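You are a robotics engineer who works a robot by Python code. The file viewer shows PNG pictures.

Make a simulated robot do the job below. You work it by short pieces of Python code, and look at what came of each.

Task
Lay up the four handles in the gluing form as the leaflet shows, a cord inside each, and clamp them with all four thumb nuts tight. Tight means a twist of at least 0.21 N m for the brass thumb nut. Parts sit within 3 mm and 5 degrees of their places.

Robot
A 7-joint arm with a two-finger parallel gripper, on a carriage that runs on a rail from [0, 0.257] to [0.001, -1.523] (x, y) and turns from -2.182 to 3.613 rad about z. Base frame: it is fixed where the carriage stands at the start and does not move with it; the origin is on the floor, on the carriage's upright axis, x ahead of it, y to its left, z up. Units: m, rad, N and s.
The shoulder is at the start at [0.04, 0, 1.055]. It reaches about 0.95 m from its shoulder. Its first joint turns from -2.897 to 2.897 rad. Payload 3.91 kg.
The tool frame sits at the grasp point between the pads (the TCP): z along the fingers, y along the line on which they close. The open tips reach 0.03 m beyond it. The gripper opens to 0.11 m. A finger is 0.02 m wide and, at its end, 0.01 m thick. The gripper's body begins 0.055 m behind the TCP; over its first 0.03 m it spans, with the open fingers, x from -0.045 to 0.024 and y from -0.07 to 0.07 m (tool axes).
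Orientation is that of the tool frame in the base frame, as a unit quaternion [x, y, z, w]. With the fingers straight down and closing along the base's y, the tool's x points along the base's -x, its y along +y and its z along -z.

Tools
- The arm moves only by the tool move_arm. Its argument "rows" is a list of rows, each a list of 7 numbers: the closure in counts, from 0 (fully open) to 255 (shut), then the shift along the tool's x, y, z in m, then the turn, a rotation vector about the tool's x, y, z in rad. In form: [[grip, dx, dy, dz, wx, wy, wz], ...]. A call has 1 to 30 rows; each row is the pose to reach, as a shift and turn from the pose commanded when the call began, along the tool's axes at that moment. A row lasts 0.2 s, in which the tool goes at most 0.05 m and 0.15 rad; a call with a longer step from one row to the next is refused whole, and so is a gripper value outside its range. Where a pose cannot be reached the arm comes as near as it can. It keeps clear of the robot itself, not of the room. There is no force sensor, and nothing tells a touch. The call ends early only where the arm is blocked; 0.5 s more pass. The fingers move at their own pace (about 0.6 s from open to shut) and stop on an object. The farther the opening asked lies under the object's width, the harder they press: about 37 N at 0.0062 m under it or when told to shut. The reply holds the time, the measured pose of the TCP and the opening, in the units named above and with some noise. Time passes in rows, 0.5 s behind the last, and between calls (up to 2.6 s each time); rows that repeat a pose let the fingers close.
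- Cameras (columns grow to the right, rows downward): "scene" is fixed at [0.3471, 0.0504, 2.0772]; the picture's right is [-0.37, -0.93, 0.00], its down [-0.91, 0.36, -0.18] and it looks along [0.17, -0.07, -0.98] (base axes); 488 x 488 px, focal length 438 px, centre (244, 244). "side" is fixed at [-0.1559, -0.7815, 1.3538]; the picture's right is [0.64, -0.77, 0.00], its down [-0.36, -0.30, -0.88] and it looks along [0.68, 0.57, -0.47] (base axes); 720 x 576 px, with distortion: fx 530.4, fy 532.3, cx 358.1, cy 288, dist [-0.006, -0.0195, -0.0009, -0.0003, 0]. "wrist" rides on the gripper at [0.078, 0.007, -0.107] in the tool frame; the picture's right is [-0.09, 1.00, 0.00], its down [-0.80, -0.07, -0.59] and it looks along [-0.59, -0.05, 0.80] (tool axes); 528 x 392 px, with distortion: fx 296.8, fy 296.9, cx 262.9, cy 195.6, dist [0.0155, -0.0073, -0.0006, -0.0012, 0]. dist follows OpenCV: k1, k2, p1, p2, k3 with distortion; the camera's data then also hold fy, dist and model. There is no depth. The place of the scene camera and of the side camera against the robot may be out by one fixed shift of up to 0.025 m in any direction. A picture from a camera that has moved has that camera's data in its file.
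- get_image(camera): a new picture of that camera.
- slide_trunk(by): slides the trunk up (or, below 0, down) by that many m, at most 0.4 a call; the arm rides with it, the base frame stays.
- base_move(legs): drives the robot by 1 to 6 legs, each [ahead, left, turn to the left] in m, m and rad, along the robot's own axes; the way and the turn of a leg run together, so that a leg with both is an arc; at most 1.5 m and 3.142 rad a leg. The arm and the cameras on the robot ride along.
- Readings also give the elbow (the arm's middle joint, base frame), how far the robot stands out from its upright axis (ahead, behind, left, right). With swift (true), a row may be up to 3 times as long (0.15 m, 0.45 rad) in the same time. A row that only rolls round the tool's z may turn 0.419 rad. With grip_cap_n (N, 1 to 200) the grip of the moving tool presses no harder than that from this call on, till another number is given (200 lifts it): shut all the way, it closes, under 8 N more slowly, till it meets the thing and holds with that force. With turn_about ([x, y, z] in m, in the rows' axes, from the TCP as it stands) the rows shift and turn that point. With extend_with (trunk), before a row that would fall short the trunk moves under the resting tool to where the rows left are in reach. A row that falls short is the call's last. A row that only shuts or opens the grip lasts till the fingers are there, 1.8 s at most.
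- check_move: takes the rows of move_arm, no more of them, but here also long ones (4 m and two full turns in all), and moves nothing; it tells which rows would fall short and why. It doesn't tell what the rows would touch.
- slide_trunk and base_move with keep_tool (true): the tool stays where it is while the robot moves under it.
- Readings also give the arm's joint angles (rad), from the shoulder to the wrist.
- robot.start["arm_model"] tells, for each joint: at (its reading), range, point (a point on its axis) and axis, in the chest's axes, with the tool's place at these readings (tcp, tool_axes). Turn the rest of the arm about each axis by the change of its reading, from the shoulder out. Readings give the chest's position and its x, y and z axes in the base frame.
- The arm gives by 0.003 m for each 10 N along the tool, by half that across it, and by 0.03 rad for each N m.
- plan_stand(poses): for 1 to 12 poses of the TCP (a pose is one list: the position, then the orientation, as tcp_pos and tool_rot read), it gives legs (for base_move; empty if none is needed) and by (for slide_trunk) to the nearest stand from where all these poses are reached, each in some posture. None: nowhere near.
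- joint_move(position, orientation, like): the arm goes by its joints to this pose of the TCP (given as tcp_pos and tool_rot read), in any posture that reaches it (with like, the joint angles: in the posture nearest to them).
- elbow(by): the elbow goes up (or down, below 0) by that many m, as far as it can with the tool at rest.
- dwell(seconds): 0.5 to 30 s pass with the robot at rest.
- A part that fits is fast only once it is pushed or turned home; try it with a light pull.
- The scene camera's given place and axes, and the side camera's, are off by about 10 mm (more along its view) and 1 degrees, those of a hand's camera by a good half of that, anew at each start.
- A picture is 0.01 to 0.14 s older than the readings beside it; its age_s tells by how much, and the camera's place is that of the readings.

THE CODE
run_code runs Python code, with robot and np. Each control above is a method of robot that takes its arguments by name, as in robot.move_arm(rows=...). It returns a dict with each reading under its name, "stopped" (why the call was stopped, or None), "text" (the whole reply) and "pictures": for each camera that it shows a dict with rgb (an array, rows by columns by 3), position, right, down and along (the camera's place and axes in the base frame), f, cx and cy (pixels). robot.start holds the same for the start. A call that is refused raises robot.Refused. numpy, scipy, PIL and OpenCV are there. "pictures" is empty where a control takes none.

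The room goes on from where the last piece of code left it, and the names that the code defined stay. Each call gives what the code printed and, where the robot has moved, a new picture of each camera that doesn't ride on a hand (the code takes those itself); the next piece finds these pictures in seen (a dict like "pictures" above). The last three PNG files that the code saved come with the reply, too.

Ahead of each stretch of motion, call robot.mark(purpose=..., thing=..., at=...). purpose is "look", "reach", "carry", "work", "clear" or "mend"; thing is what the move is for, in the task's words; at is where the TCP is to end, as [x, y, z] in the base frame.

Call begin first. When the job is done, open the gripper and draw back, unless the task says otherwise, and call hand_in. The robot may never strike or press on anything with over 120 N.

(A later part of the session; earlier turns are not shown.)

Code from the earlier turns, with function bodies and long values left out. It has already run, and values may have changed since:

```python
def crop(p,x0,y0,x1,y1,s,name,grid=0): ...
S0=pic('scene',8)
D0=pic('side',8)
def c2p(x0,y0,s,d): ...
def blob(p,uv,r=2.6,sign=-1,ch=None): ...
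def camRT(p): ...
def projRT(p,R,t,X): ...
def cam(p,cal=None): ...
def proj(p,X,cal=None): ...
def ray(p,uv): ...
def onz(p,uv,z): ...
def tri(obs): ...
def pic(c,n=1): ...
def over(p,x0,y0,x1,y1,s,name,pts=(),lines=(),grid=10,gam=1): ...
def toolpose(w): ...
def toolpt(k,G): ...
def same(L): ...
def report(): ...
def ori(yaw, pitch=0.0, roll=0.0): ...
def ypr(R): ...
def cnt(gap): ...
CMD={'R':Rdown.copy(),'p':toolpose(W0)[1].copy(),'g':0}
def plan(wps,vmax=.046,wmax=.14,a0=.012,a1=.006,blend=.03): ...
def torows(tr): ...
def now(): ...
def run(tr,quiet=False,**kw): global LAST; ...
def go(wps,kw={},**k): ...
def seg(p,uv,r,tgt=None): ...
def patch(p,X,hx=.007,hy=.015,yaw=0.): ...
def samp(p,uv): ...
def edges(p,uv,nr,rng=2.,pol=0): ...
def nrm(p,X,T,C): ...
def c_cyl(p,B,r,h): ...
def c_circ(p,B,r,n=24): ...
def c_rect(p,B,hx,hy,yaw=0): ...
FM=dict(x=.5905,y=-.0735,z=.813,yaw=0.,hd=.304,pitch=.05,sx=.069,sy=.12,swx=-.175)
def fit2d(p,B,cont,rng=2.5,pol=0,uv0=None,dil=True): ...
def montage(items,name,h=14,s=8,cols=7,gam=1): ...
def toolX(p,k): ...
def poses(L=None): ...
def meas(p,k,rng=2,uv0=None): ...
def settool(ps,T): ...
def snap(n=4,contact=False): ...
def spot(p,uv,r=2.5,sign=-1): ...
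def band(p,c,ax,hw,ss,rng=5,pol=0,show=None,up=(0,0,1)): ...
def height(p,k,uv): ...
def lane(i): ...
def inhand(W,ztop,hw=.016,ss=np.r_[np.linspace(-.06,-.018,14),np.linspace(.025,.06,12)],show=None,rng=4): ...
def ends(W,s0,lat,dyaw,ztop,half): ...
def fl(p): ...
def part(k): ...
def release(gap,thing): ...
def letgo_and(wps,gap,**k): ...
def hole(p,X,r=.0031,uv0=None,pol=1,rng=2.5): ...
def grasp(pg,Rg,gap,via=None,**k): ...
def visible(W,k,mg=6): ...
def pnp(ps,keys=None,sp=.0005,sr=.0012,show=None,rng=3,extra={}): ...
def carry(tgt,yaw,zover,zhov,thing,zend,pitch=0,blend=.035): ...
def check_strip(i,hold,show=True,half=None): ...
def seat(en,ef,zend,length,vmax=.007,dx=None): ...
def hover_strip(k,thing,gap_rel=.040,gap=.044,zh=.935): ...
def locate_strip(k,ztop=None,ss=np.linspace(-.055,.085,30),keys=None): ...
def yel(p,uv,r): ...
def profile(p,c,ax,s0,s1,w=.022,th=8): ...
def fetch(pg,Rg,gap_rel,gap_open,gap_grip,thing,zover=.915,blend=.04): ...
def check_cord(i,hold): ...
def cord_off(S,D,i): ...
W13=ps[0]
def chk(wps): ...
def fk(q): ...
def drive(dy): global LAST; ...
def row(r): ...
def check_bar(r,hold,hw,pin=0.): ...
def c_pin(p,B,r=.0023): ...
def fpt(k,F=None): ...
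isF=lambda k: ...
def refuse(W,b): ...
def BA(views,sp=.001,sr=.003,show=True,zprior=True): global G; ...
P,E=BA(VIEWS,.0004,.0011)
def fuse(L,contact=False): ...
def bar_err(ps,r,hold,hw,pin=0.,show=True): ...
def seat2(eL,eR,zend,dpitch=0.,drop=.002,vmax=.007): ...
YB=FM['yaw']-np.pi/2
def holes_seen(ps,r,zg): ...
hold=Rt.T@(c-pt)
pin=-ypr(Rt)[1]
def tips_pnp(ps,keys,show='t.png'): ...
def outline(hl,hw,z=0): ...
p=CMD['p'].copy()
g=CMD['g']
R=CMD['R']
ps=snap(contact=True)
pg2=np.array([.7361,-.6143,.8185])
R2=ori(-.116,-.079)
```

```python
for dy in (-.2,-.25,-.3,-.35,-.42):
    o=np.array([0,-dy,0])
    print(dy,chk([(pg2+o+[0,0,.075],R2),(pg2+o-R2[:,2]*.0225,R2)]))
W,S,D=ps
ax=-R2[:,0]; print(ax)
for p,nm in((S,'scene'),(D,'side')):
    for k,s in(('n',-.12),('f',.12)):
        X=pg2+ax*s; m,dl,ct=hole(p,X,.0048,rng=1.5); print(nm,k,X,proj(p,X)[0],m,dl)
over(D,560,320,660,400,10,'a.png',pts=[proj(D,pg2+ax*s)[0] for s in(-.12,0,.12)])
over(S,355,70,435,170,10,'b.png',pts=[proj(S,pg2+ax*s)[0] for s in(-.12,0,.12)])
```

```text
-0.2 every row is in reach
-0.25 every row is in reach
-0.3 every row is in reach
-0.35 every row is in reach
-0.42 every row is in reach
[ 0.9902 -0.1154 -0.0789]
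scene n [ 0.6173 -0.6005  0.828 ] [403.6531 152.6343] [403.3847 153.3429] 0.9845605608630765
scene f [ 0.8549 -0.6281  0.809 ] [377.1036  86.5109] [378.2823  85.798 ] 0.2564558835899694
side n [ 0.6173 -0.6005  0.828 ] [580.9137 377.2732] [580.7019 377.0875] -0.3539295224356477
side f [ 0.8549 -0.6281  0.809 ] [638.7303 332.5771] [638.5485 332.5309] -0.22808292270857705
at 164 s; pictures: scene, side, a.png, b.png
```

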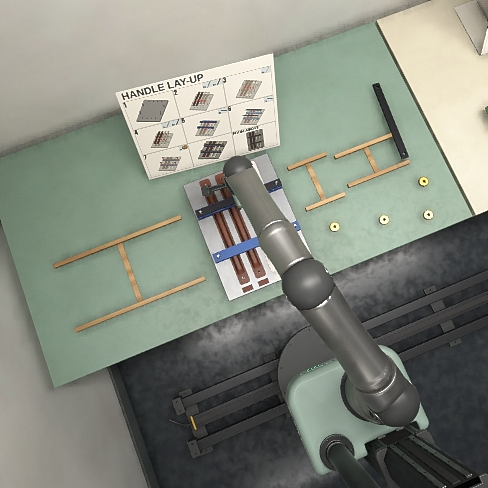

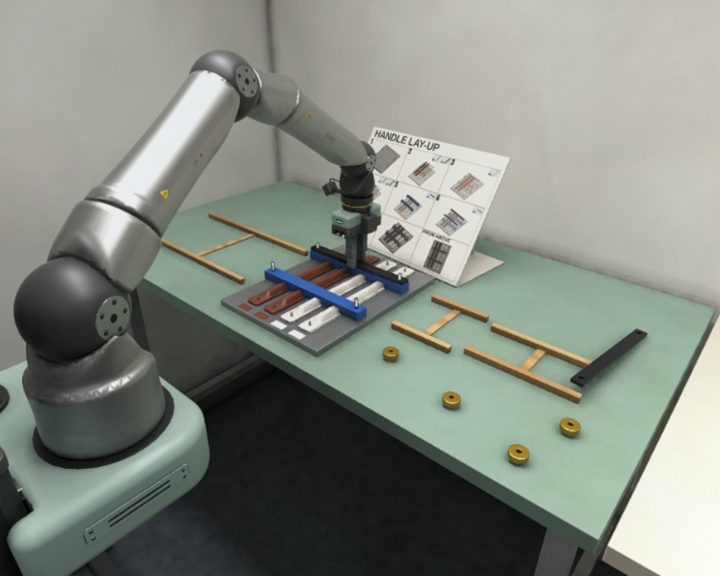

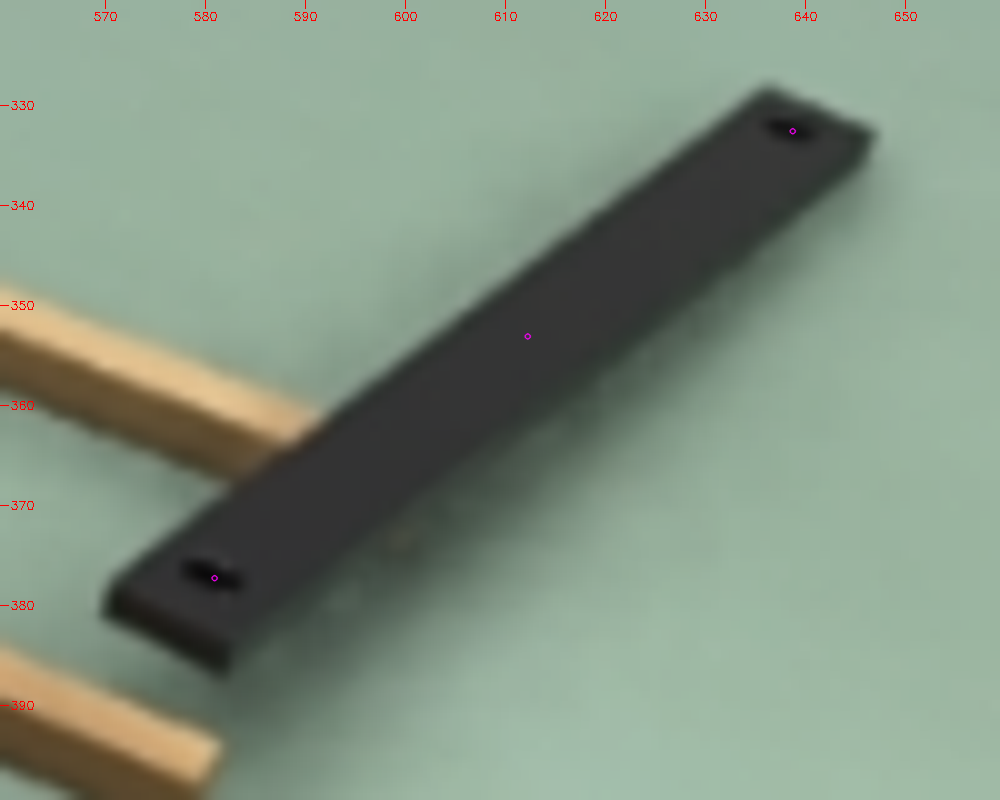

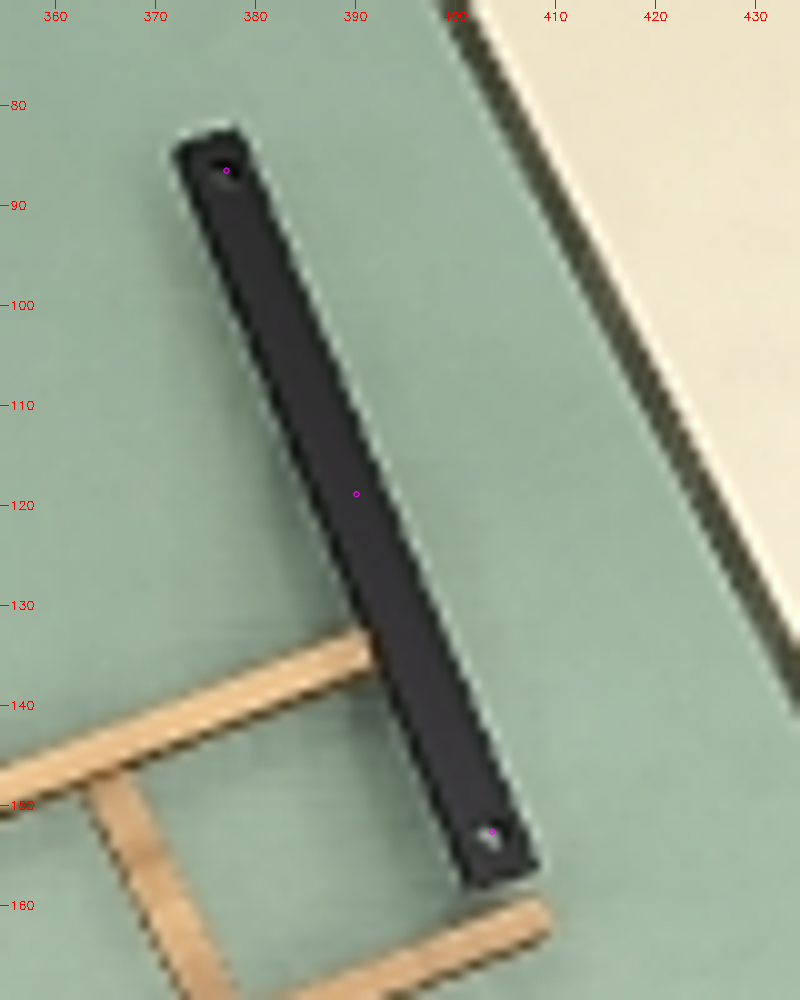

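```python
pgK=pg2-R2[:,2]*.0225
robot.mark(purpose='reach',thing='second black bar',at=fl(pgK))
hov=np.array([.675,-.607+.25,.905]); g=cnt(.046)
print(chk([([*CMD['p'][:2],.92],CMD['R']),(hov,R2)]))
letgo_and([([*CMD['p'][:2],.918],CMD['R'],cnt(.036)),([.672,-.30,.918],ori(-.3,-.06),g),(hov,R2,g)],.036,blend=.04)
drive(-.25)
ps=snap(); W,S,D=ps
over(W,0,0,528,280,2.5,'a.png',pts=[proj(W,pg2+ax*s)[0] for s in(-.12,0,.12)],grid=20)
crop(D,240,210,430,340,6,'b.png',20)
```

```text
every row is in reach
t 168.0 at [ 0.6741 -0.3573  0.9049] ypr [-0.1137 -0.0813  0.0021] | err mm [-0.93 -0.32 -0.07] mrad [2.4 2.1 2.2] gap 0.0467 q [0.237, 0.96, -0.017, 1.087, 0.003, 1.173, -0.134]
clock: 169.7
tcp_pos: [0.6743, -0.6128, 0.9052]
tool_rot: [0.057, 0.998, 0.002, -0.04]
finger_gap: 0.0467
joint angles: [0.237, 0.96, -0.017, 1.087, 0.005, 1.175, -0.133]
elbow: [0.3632, -0.5281, 1.239]
trunk travel left (down, up): [-0.5, 0.09]
robot x, y, heading: [-0.0009, -0.4522, 0.003]
stands out: [0.74, 0.209, 0.918, 1.282]
chest position: [0.0006, -0.4515, 1.0548]
chest axes: [[1.0, 0.0014, 0.0], [-0.0014, 1.0, 0.0008], [0.0, -0.0008, 1.0]]
base y [-0.4522 -0.4515 -0.452  -0.4507]
cmd [ 0.675  -0.6103  0.905 ] [-0.116 -0.079  0.   ] 
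 cam [ 0.6756 -0.6115  0.905 ] [-0.1125 -0.0805  0.0033] 
 fk  [ 0.6737 -0.6124  0.9062] [-0.1164 -0.0809  0.0012] 
 rd  [ 0.6743 -0.6128  0.9052] [-0.1141 -0.0801 -0.0006]
at 170 s; pictures: scene, side, a.png, b.png
```

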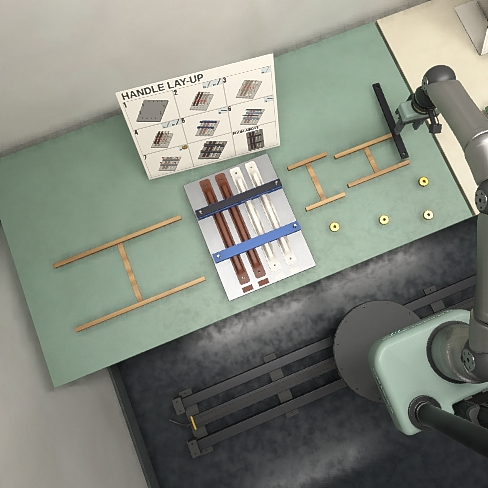

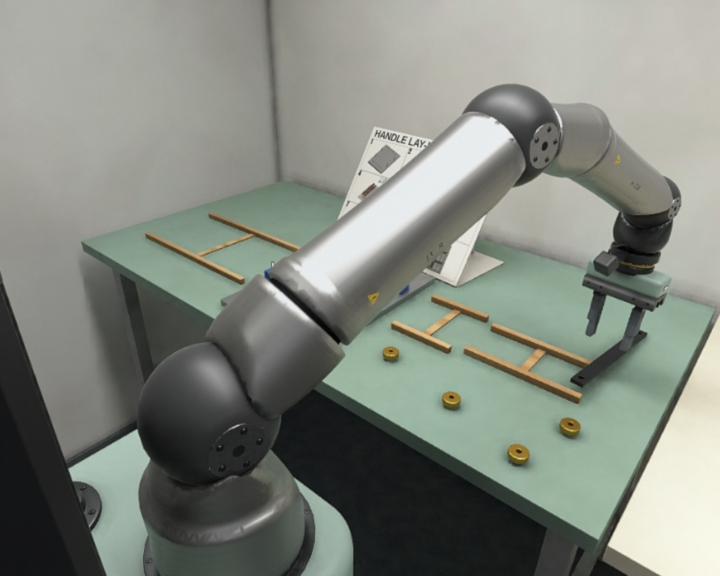

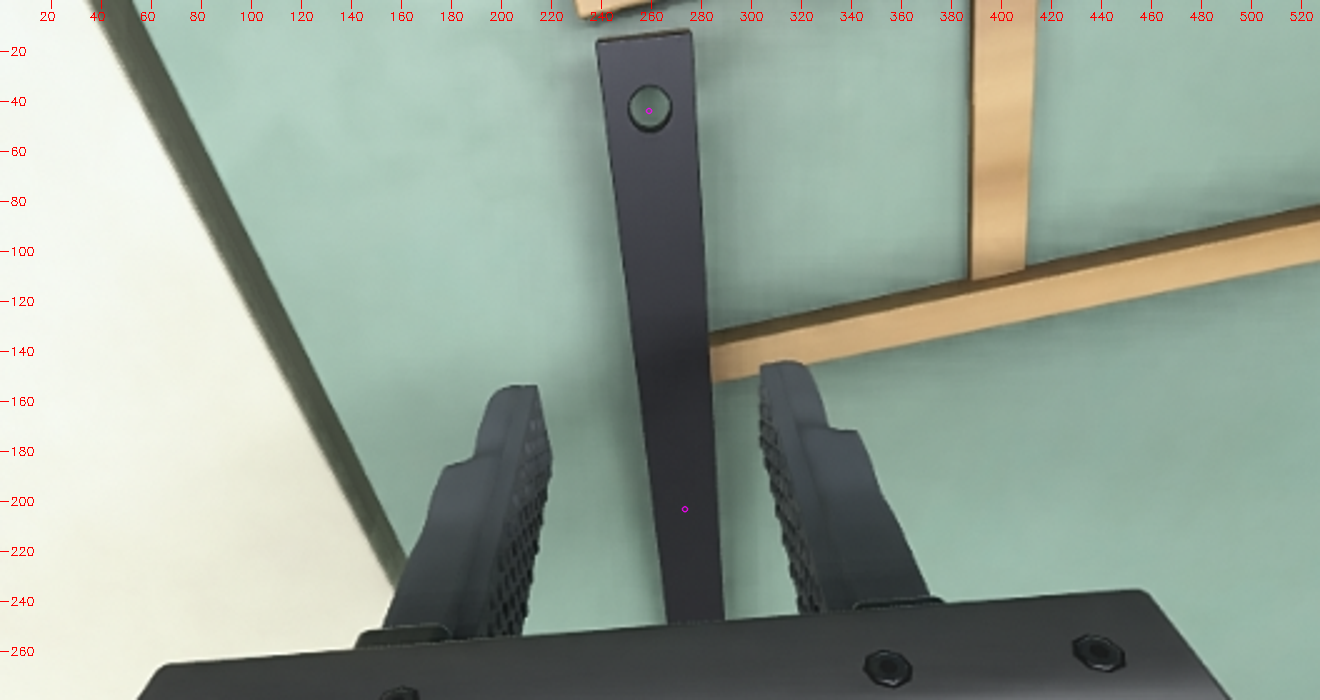

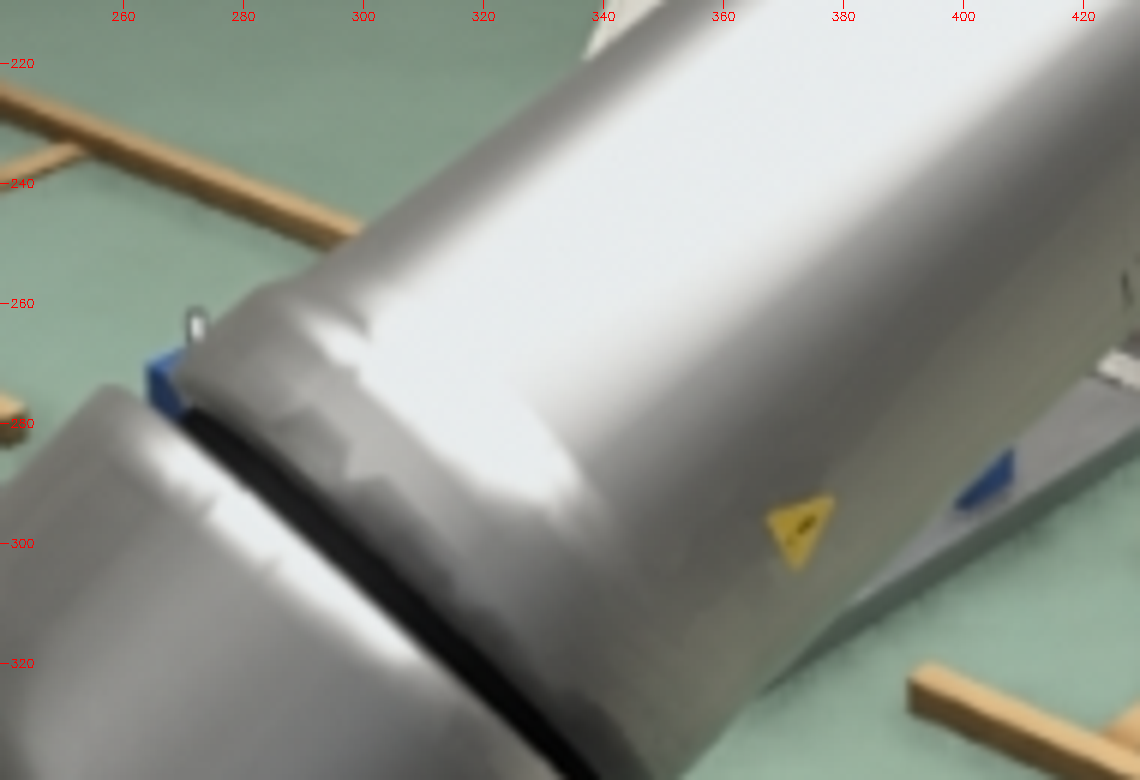

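```python
print(W['tool'][1],ypr(W['tool'][0]))
up=-R2[:,2]
b=band(W,pg2,ax,.01075,np.linspace(-.13,.035,40),up=up); print('band',b)
for s0,s1 in((-.13,-.08),(-.08,-.02),(-.02,.035)): print(band(W,pg2,ax,.01075,np.linspace(s0,s1,15),up=up))
X=pg2-ax*.12
sd=np.cross(up,ax)
def circ_t(p,B,r,a,b_,n=32):
    th=np.arange(n)*2*np.pi/n; c,s=np.cos(th)[:,None],np.sin(th)[:,None]
    return nrm(p,B+r*(c*a+s*b_),-s*a+c*b_,np.tile(B,(n,1)))
m,dl,ct=fit2d(W,X,circ_t(W,X,.0048,ax,sd),2,1); print(m,dl)
t,d=ray(W,m); Hn=t+d*((X-t)@up)/(d@up); print('hole',Hn,(Hn-X)@ax,(Hn-X)@sd)
over(W,230,5,290,65,14,'a.png',pts=ct)
```

```text
[ 0.6744 -0.6121  0.9056] [-0.1151 -0.0805  0.0011]
band (np.float64(0.00042333687450250656), np.float64(0.0004968758167600563), np.float64(0.021916295380820683), np.float64(0.1520187667622396))
(np.float64(0.0004974570481425337), np.float64(0.0011098557292298415), np.float64(0.022066152112949183), np.float64(0.09441667956909215))
(np.float64(0.00044051624348194403), np.float64(0.0003007804547393954), np.float64(0.02183720419485458), np.float64(0.1369295077004419))
(np.float64(0.000437266254169936), np.float64(-0.000308861278568709), np.float64(0.021720435379177998), np.float64(0.05052868792514483))
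[259.5243  43.1149] 0.8859685494466394
hole [ 0.617  -0.6001  0.828 ] -0.00027718464837624373 0.00037132099852283984
at 170 s; pictures: a.png
```

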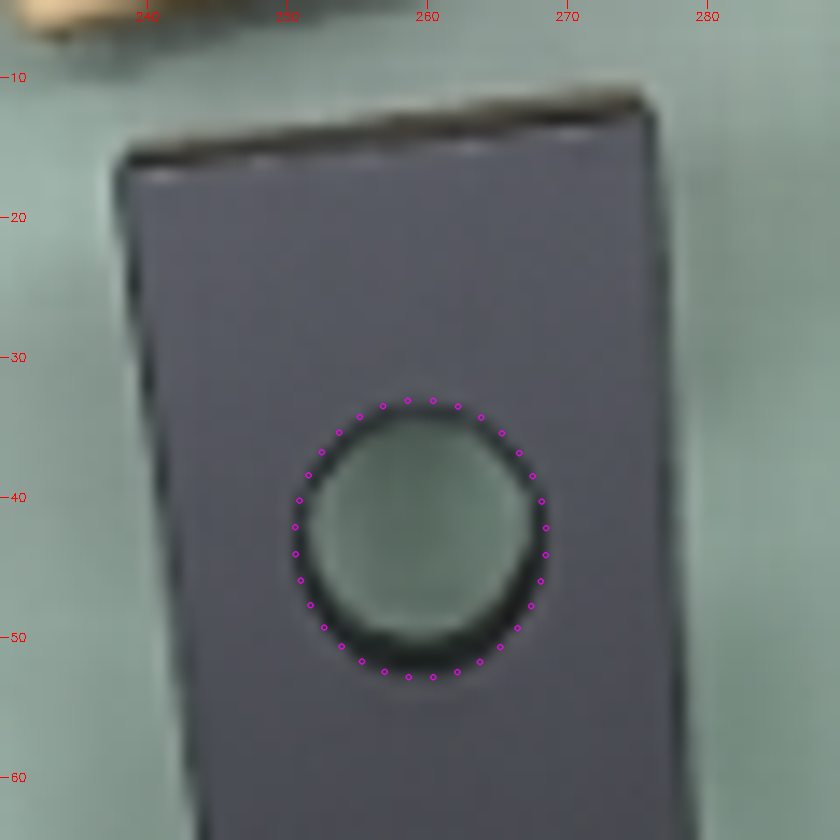

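```python
cK=pg2+ax*(-.00028)+sd*.00042
pgK=cK+up*.0226-np.array([-.0003,-.0015,.0003]); RK=ori(-.1155,-.079)
robot.mark(purpose='reach',thing='second black bar',at=fl(pgK))
grasp(pgK,RK,.015,via=pgK+up*.035,blend=.025)
ps=snap(contact=True); W,S,D=ps; poses()
Rt,pt=W['tool']; print('bar centre in tool',Rt.T@(cK-pt))
print(inhand(W,.0226,.01075))
crop(W,0,0,528,280,2.5,'a.png',20); crop(D,550,280,680,400,7,'b.png',20)
```

```text
t 171.8 at [ 0.7371 -0.6131  0.8408] ypr [-0.1141 -0.0829 -0.0005] | err mm [-0.88 -0.55  0.09] mrad [-0.   3.9  1.4] gap 0.0218 q [0.223, 1.309, -0.016, 0.562, 0.007, 1.351, -0.112]
cmd [ 0.7379 -0.6126  0.8408] [-0.1155 -0.079   0.    ] 
 cam [ 0.7371 -0.6131  0.8408] [-0.1141 -0.0829 -0.0005] 
 fk  [ 0.7367 -0.6146  0.8421] [-0.1175 -0.0808  0.0002] 
 rd  [ 0.7371 -0.6141  0.8424] [-0.1141 -0.0801 -0.0006]
bar centre in tool [-0.0009  0.0002  0.0234]
[ 0.0001 -0.001   0.0217  0.1209]
at 172 s; pictures: scene, side, a.png, b.png
```

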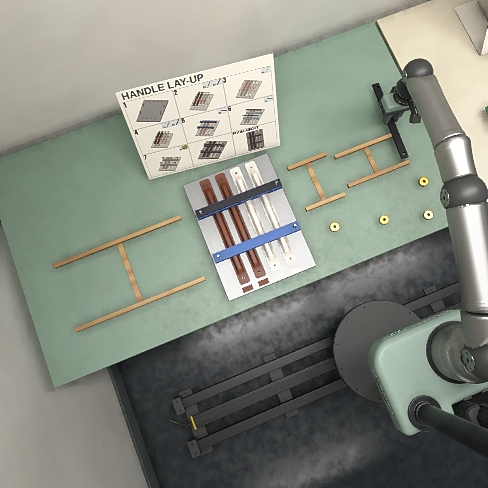

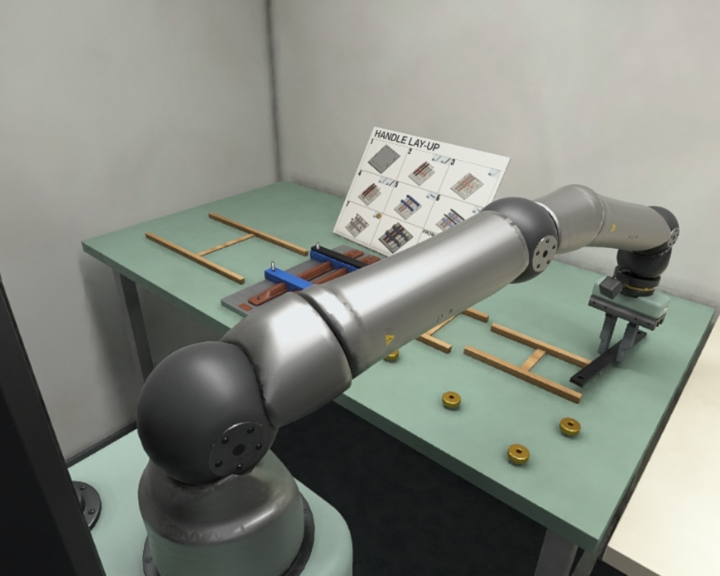

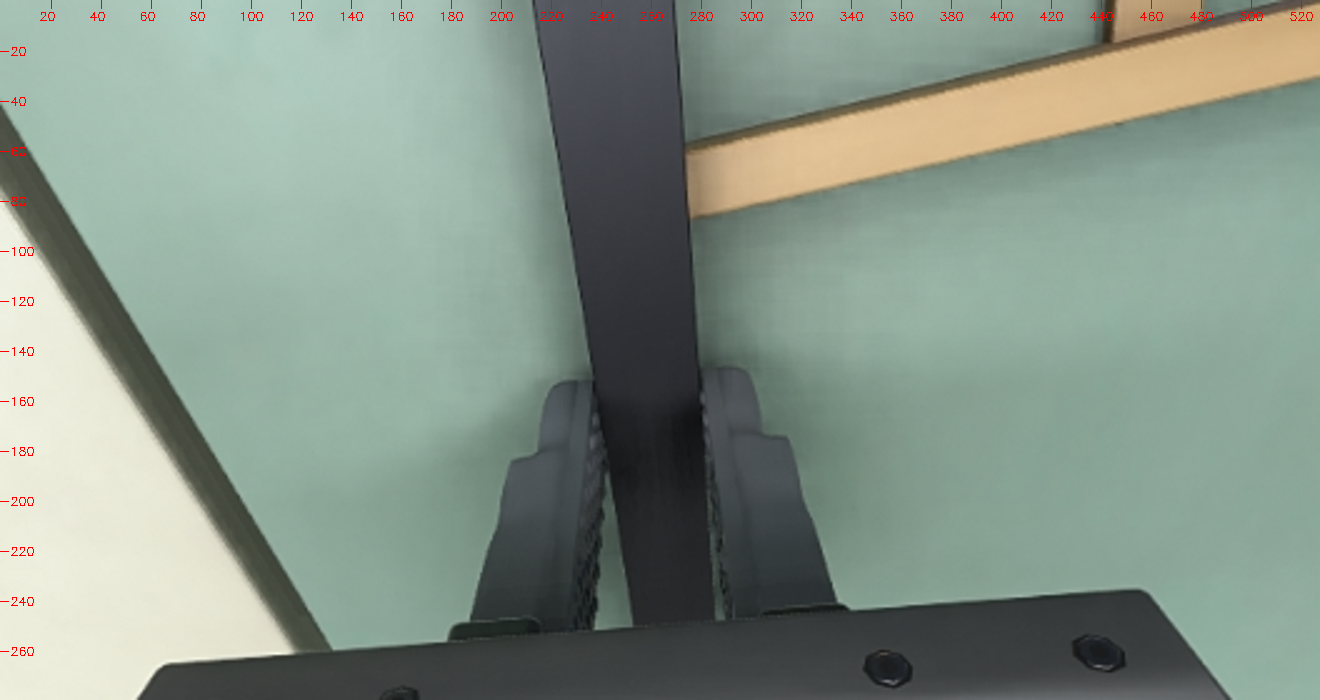

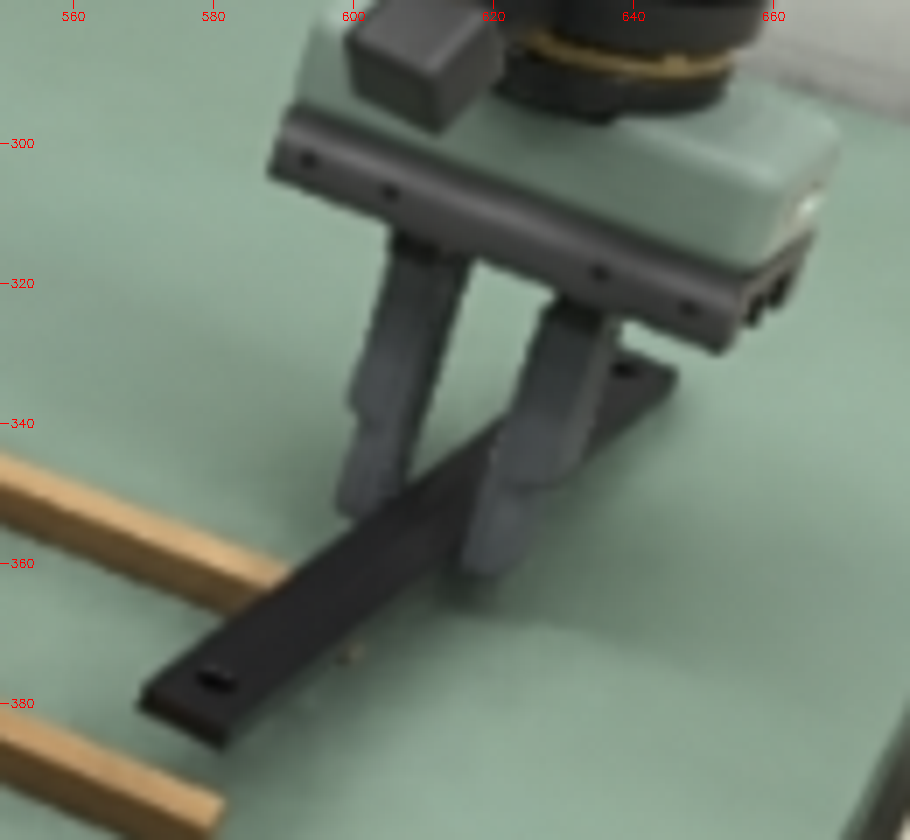

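```python
hold=np.array([-.0008,0,.023]); pin=.002
tn=row('n'); print(tn,YB)
robot.mark(purpose='carry',thing='second black bar',at=[float(tn[0]),float(tn[1]),.8708])
g=CMD['g']; Rn=ori(YB-.003,-.001)
wps=[(CMD['p']+up*.045,CMD['R'],g),([.66,-.52,.91],ori(-.6,-.04),g),([tn[0],tn[1]+.0008-.25,.905],Rn,g)]
print(chk([(w[0],w[1]) for w in wps]))
go(wps,vmax=.04,wmax=.125,a0=.008,blend=.04)
drive(.25)
ps=snap(); W,S,D=ps
pnp(ps,['sw1','sw2','sw3'],sp=.001,sr=.0015,show='b.png')
eL,eR=bar_err(ps,'n',hold,.01075,pin)
```

```text
[ 0.5302 -0.0732  0.8146] -1.5702091391600952
every row is in reach
t 175.9 at [ 0.5298 -0.3226  0.9052] ypr [-1.5707 -0.0081 -0.0041] | err mm [-0.43 -0.28  0.2 ] mrad [7.1 4.1 2.5] gap 0.0218 q [-0.503, 0.595, -0.325, 1.838, 0.272, 0.752, 1.6]
clock: 177.9
tcp_pos: [0.529, -0.0743, 0.906]
tool_rot: [0.707, 0.708, 0.001, -0.002]
finger_gap: 0.0218
joint angles: [-0.503, 0.593, -0.325, 1.838, 0.274, 0.752, 1.6]
elbow: [0.2617, -0.0954, 1.3476]
trunk travel left (down, up): [-0.5, 0.09]
robot x, y, heading: [-0.0008, -0.2051, 0.004]
stands out: [0.586, 0.209, 0.67, 1.531]
chest position: [0.0003, -0.2029, 1.0544]
chest axes: [[1.0, 0.003, -0.0002], [-0.003, 1.0, -0.0001], [0.0002, 0.0001, 1.0]]
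base y [-0.2051 -0.2029 -0.2013 -0.2003]
cmd [ 0.5302 -0.0732  0.905 ] [-1.5732 -0.001   0.    ] 
 cam [ 0.5292 -0.0733  0.9051] [-1.5672 -0.0058 -0.0025] 
 fk  [ 0.5304 -0.0754  0.9073] [-1.5715 -0.0068  0.0006] 
 rd  [ 0.529  -0.0743  0.906 ] [-1.5694 -0.0042 -0.0014]
pnp ['sw1', 'sw2', 'sw3'] corr [-0.59  0.49 -0.48  1.08 -0.01  1.25] res px [-0.15  0.07  0.08 -0.05  0.05 -0.05] -> [ 0.5292 -0.0739  0.9058] [-1.5691 -0.0069 -0.0005]
in hand [-0.0001 -0.0016  0.0214  0.1486] hole-stud mm L [-1.1025 -1.4147 68.7291] R [-1.2073 -1.4094 67.5599]
sideL seen-predicted px [-0.1218 -0.9218] -> hole-stud mm [1.8803 2.3797] 0.86
sideR seen-predicted px [ 0.3286 -0.0798] -> hole-stud mm [-0.5543 -1.6678] -0.22
sceneL seen-predicted px [0.1979 0.9998] -> hole-stud mm [-3.9497 -0.8874] 1.11
sceneR seen-predicted px [ 0.5771 -0.2037] -> hole-stud mm [-1.2778 -3.1736] 0.13
at 178 s; pictures: scene, side, b.png, m.png, a.png
```

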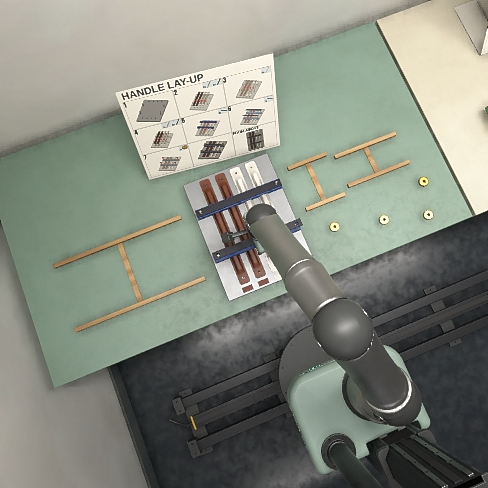

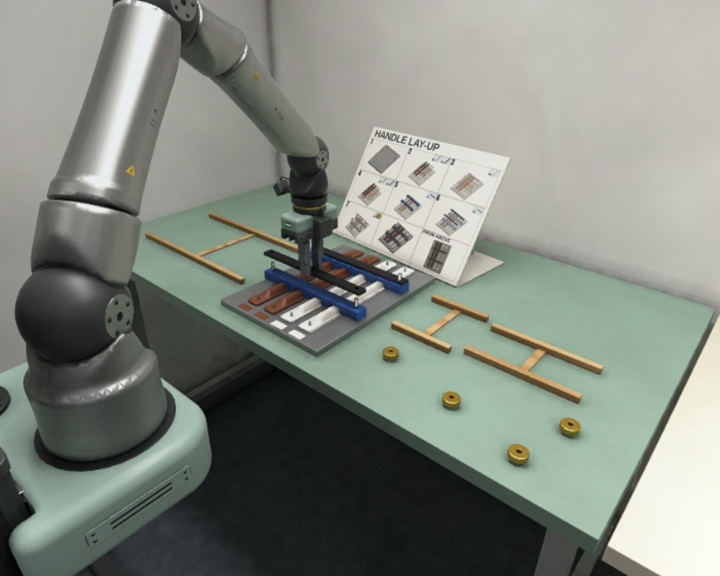

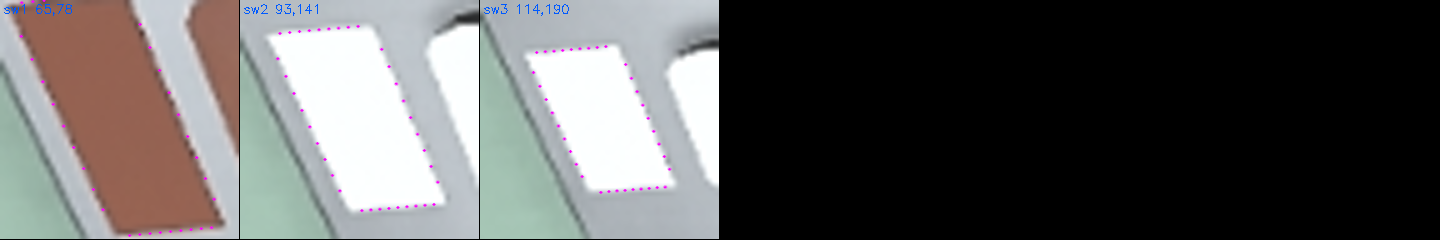

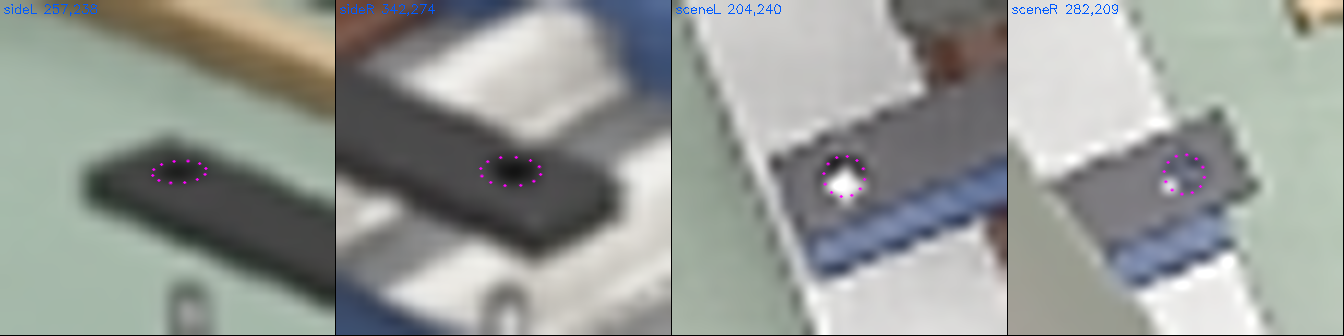

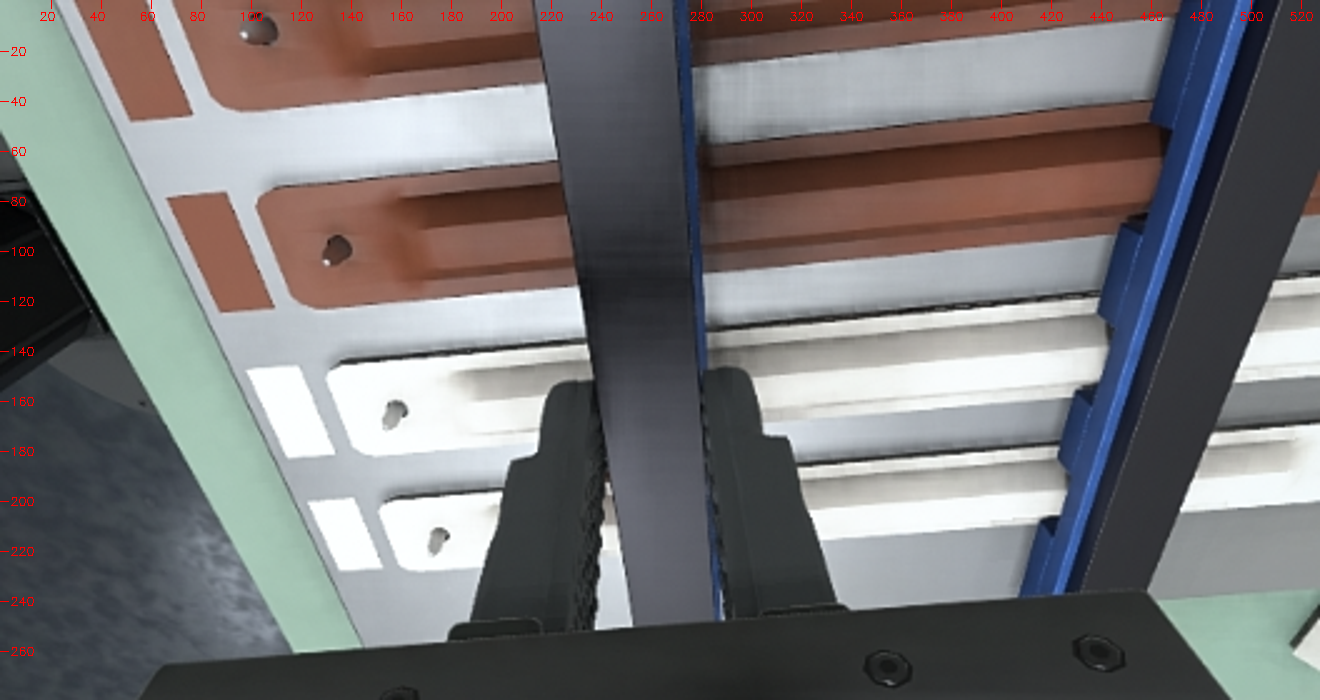

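```python
seat2(np.array([-.001,-.0013,0]),np.array([-.001,-.0013,0]),.8825,dpitch=.004,drop=.011,vmax=.004)
ps=snap(contact=True); W,S,D=ps; poses()
pnp(ps,['sw1','sw2','sw3'],sp=.001,sr=.0015)
holes_seen(ps,'n',.8825-hold[2]-FM['z'])
print(inhand(ps[0],hold[2],.01075))
crop(D,250,210,390,335,7,'b.png',20)
```

```text
trim [1.  1.3] -0.0
t 179.5 at [ 0.5305 -0.0715  0.8828] ypr [-1.5683 -0.0068 -0.002 ] | err mm [-0.72  0.37  0.29] mrad [9.8 2.  4.9] gap 0.0218 q [-0.494, 0.635, -0.309, 1.843, 0.291, 0.707, 1.588]
cmd [ 0.5312 -0.0719  0.8825] [-1.5732  0.003   0.    ] 
 cam [ 0.5305 -0.0715  0.8828] [-1.5683 -0.0068 -0.002 ] 
 fk  [ 0.5303 -0.0735  0.8842] [-1.5693 -0.0061 -0.0008] 
 rd  [ 0.5302 -0.0724  0.8837] [-1.5694 -0.0042 -0.0014]
pnp ['sw1', 'sw2', 'sw3'] corr [-0.41  1.09 -0.51  0.94 -0.06  0.84] res px [-0.09  0.06  0.04 -0.07  0.05 -0.02] -> [ 0.5299 -0.0717  0.8833] [-1.5683 -0.0067 -0.0011]
L height 51.0 px off axis [-0.71  0.06]
R height 49.5 px off axis [0.18 0.01]
[-0.0002 -0.0028  0.0215  0.1797]
at 180 s; pictures: scene, side, m.png, b.png
```

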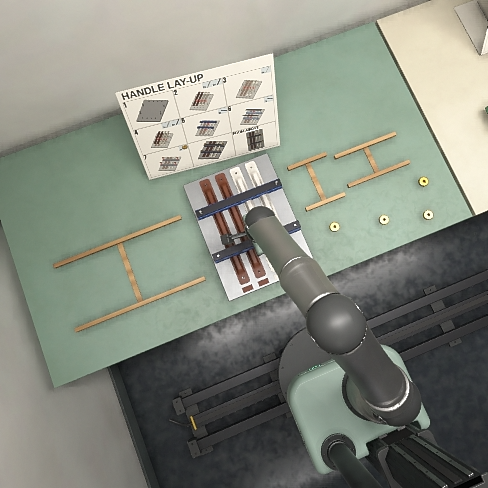

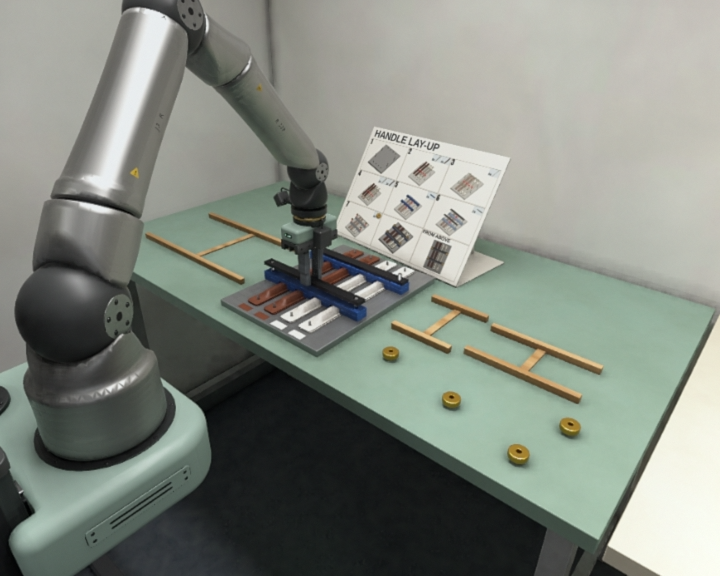

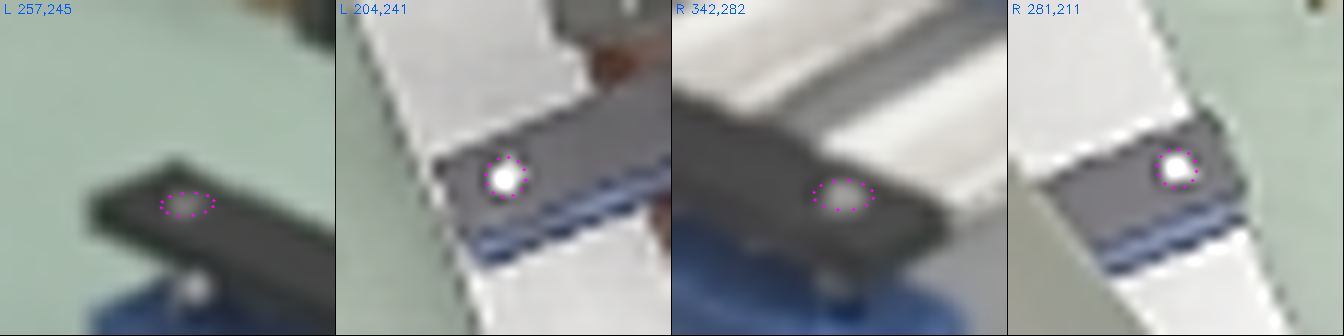

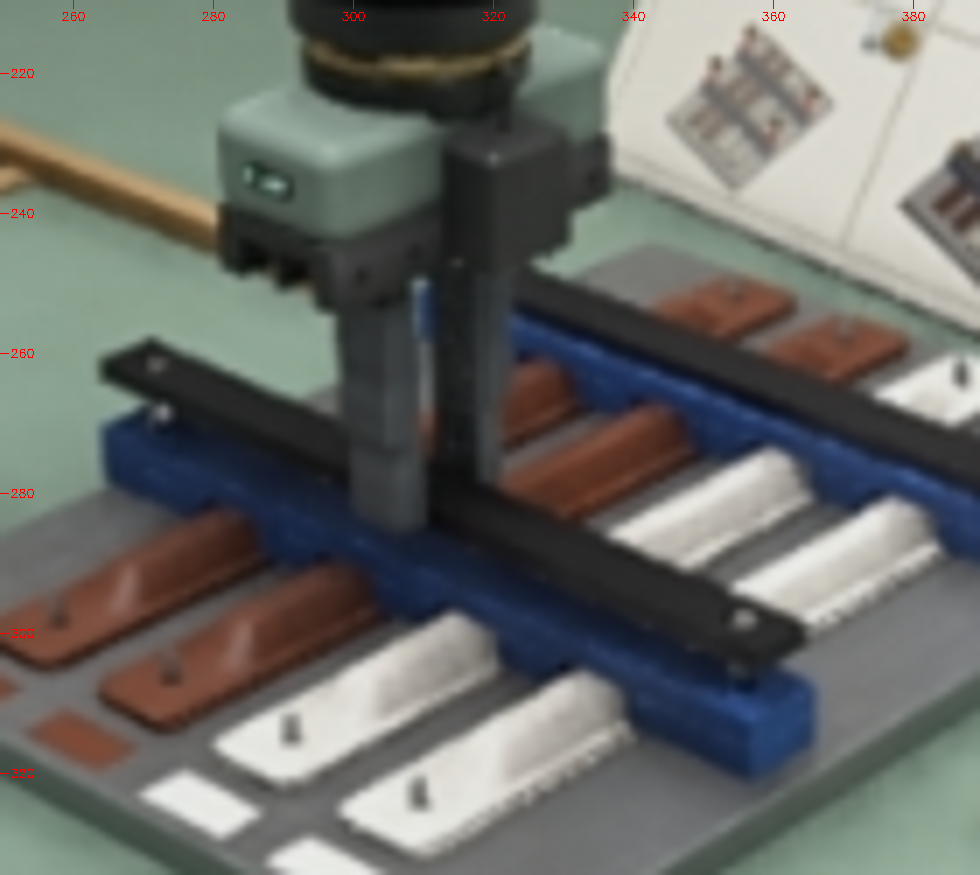

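```python
p=CMD['p'].copy(); g=CMD['g']; R=CMD['R']
run([(np.array([p[0],p[1],z]),R,g) for z in (.878,.874,.8715,.8705)])
ps=snap(contact=True); W,S,D=ps; poses()
pnp(ps,['sw1','sw2','sw3'],sp=.001,sr=.0015)
print(inhand(ps[0],hold[2],.01075))
crop(D,250,210,390,335,7,'b.png',20)
crop(D,370,335,600,475,5,'a.png',20)
```

```text
t 180.5 at [ 0.5313 -0.0711  0.8708] ypr [-1.5668 -0.0065 -0.0006] | err mm [0.14 0.73 0.3 ] mrad [9.5 0.7 6.4] gap 0.0218 q [-0.487, 0.658, -0.302, 1.843, 0.3, 0.686, 1.581]
cmd [ 0.5312 -0.0719  0.8705] [-1.5732  0.003   0.    ] 
 cam [ 0.5313 -0.0711  0.8708] [-1.5668 -0.0065 -0.0006] 
 fk  [ 0.5308 -0.0742  0.8724] [-1.5708 -0.005  -0.0021] 
 rd  [ 0.5301 -0.0714  0.8715] [-1.5694 -0.0042 -0.0014]
pnp ['sw1', 'sw2', 'sw3'] corr [-0.3   1.1  -0.01  1.05  0.03  1.23] res px [-0.13  0.05  0.06 -0.05  0.06 -0.01] -> [ 0.5304 -0.0716  0.8718] [-1.5685 -0.0062 -0.0017]
[-0.0001 -0.0024  0.0218  0.2294]
at 180 s; pictures: scene, side, b.png, a.png
```

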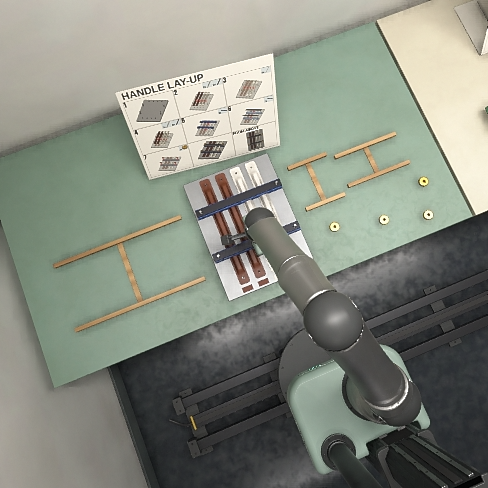

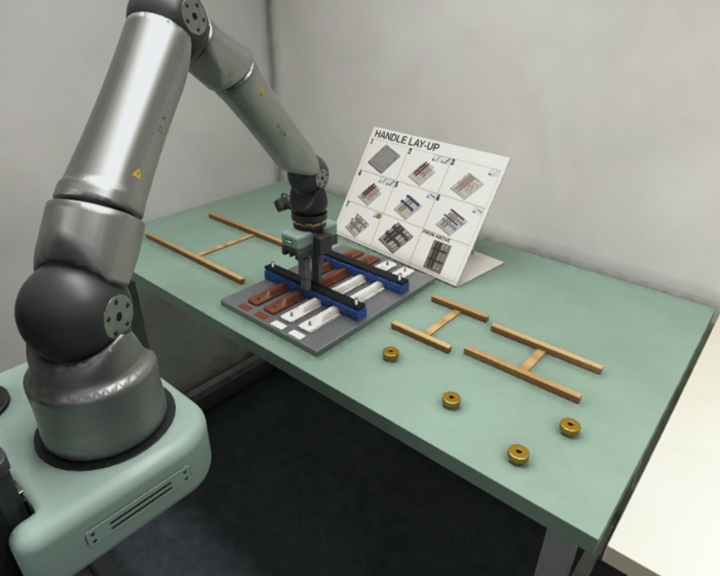

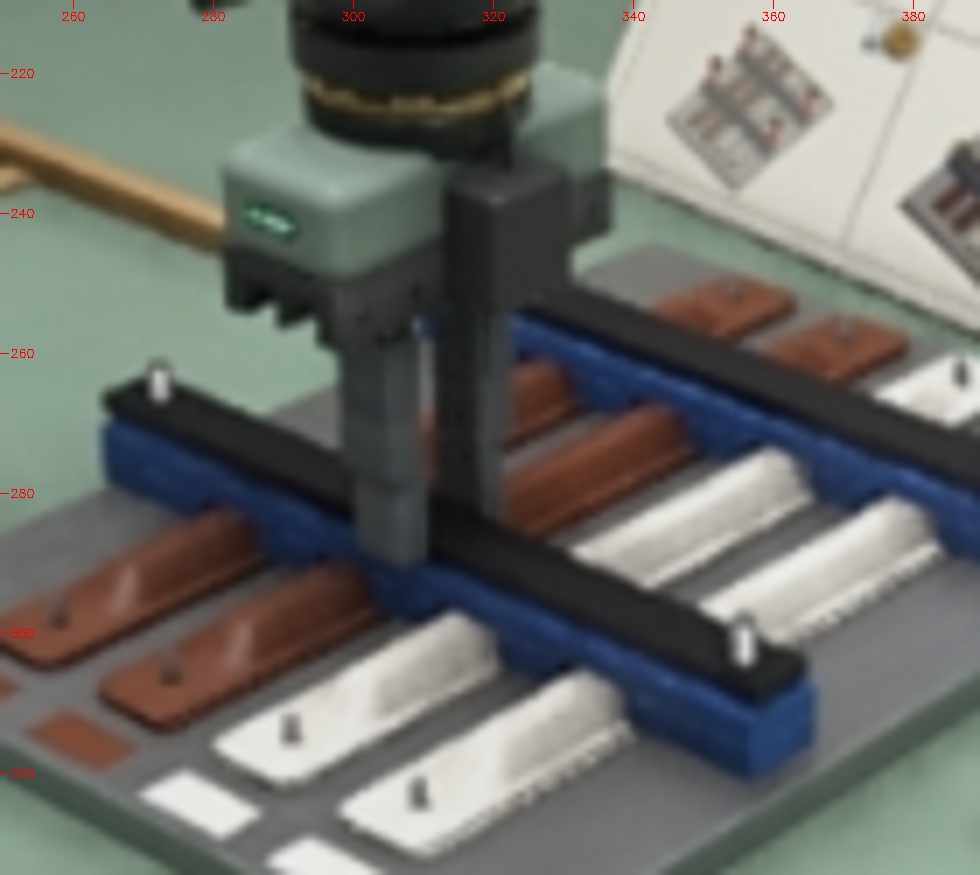

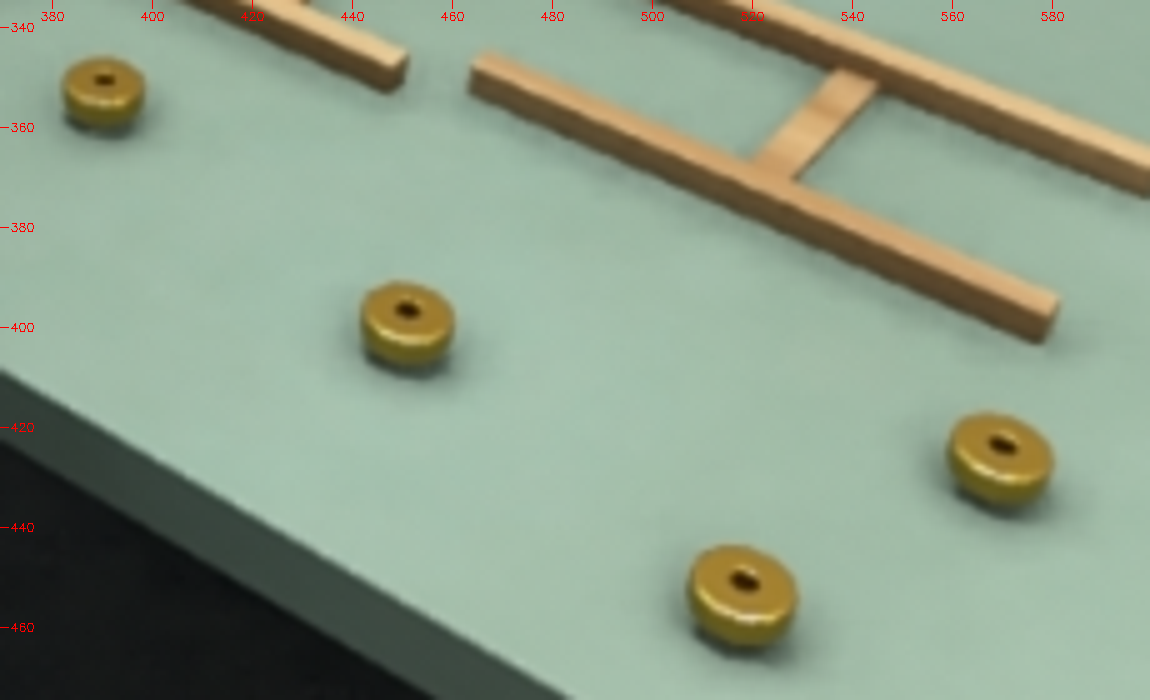

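```python
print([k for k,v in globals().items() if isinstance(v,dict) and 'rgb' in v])
uv=proj(W13,P['N1'])[0]; print(uv, W13['tool'][1], ypr(W13['tool'][0]))
x0,y0=int(uv[0])-45,max(0,int(uv[1])-45)
over(W13,max(0,x0),y0,min(528,x0+90),y0+90,10,'a.png',gam=.8)
crop(S0,140,140,195,185,18,'b.png')
crop(D0,375,215,420,262,18,'c.png')
```

```text
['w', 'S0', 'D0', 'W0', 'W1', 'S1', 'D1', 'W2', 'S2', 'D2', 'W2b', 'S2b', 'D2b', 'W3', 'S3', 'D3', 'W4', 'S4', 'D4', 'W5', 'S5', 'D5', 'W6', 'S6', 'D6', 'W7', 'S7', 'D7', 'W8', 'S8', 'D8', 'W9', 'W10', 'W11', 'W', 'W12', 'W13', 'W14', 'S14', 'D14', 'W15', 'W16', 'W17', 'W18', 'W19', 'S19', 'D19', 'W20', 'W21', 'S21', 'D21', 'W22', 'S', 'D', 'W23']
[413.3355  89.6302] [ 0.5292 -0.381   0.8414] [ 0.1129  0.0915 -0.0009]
at 180 s; pictures: a.png, b.png, c.png
```

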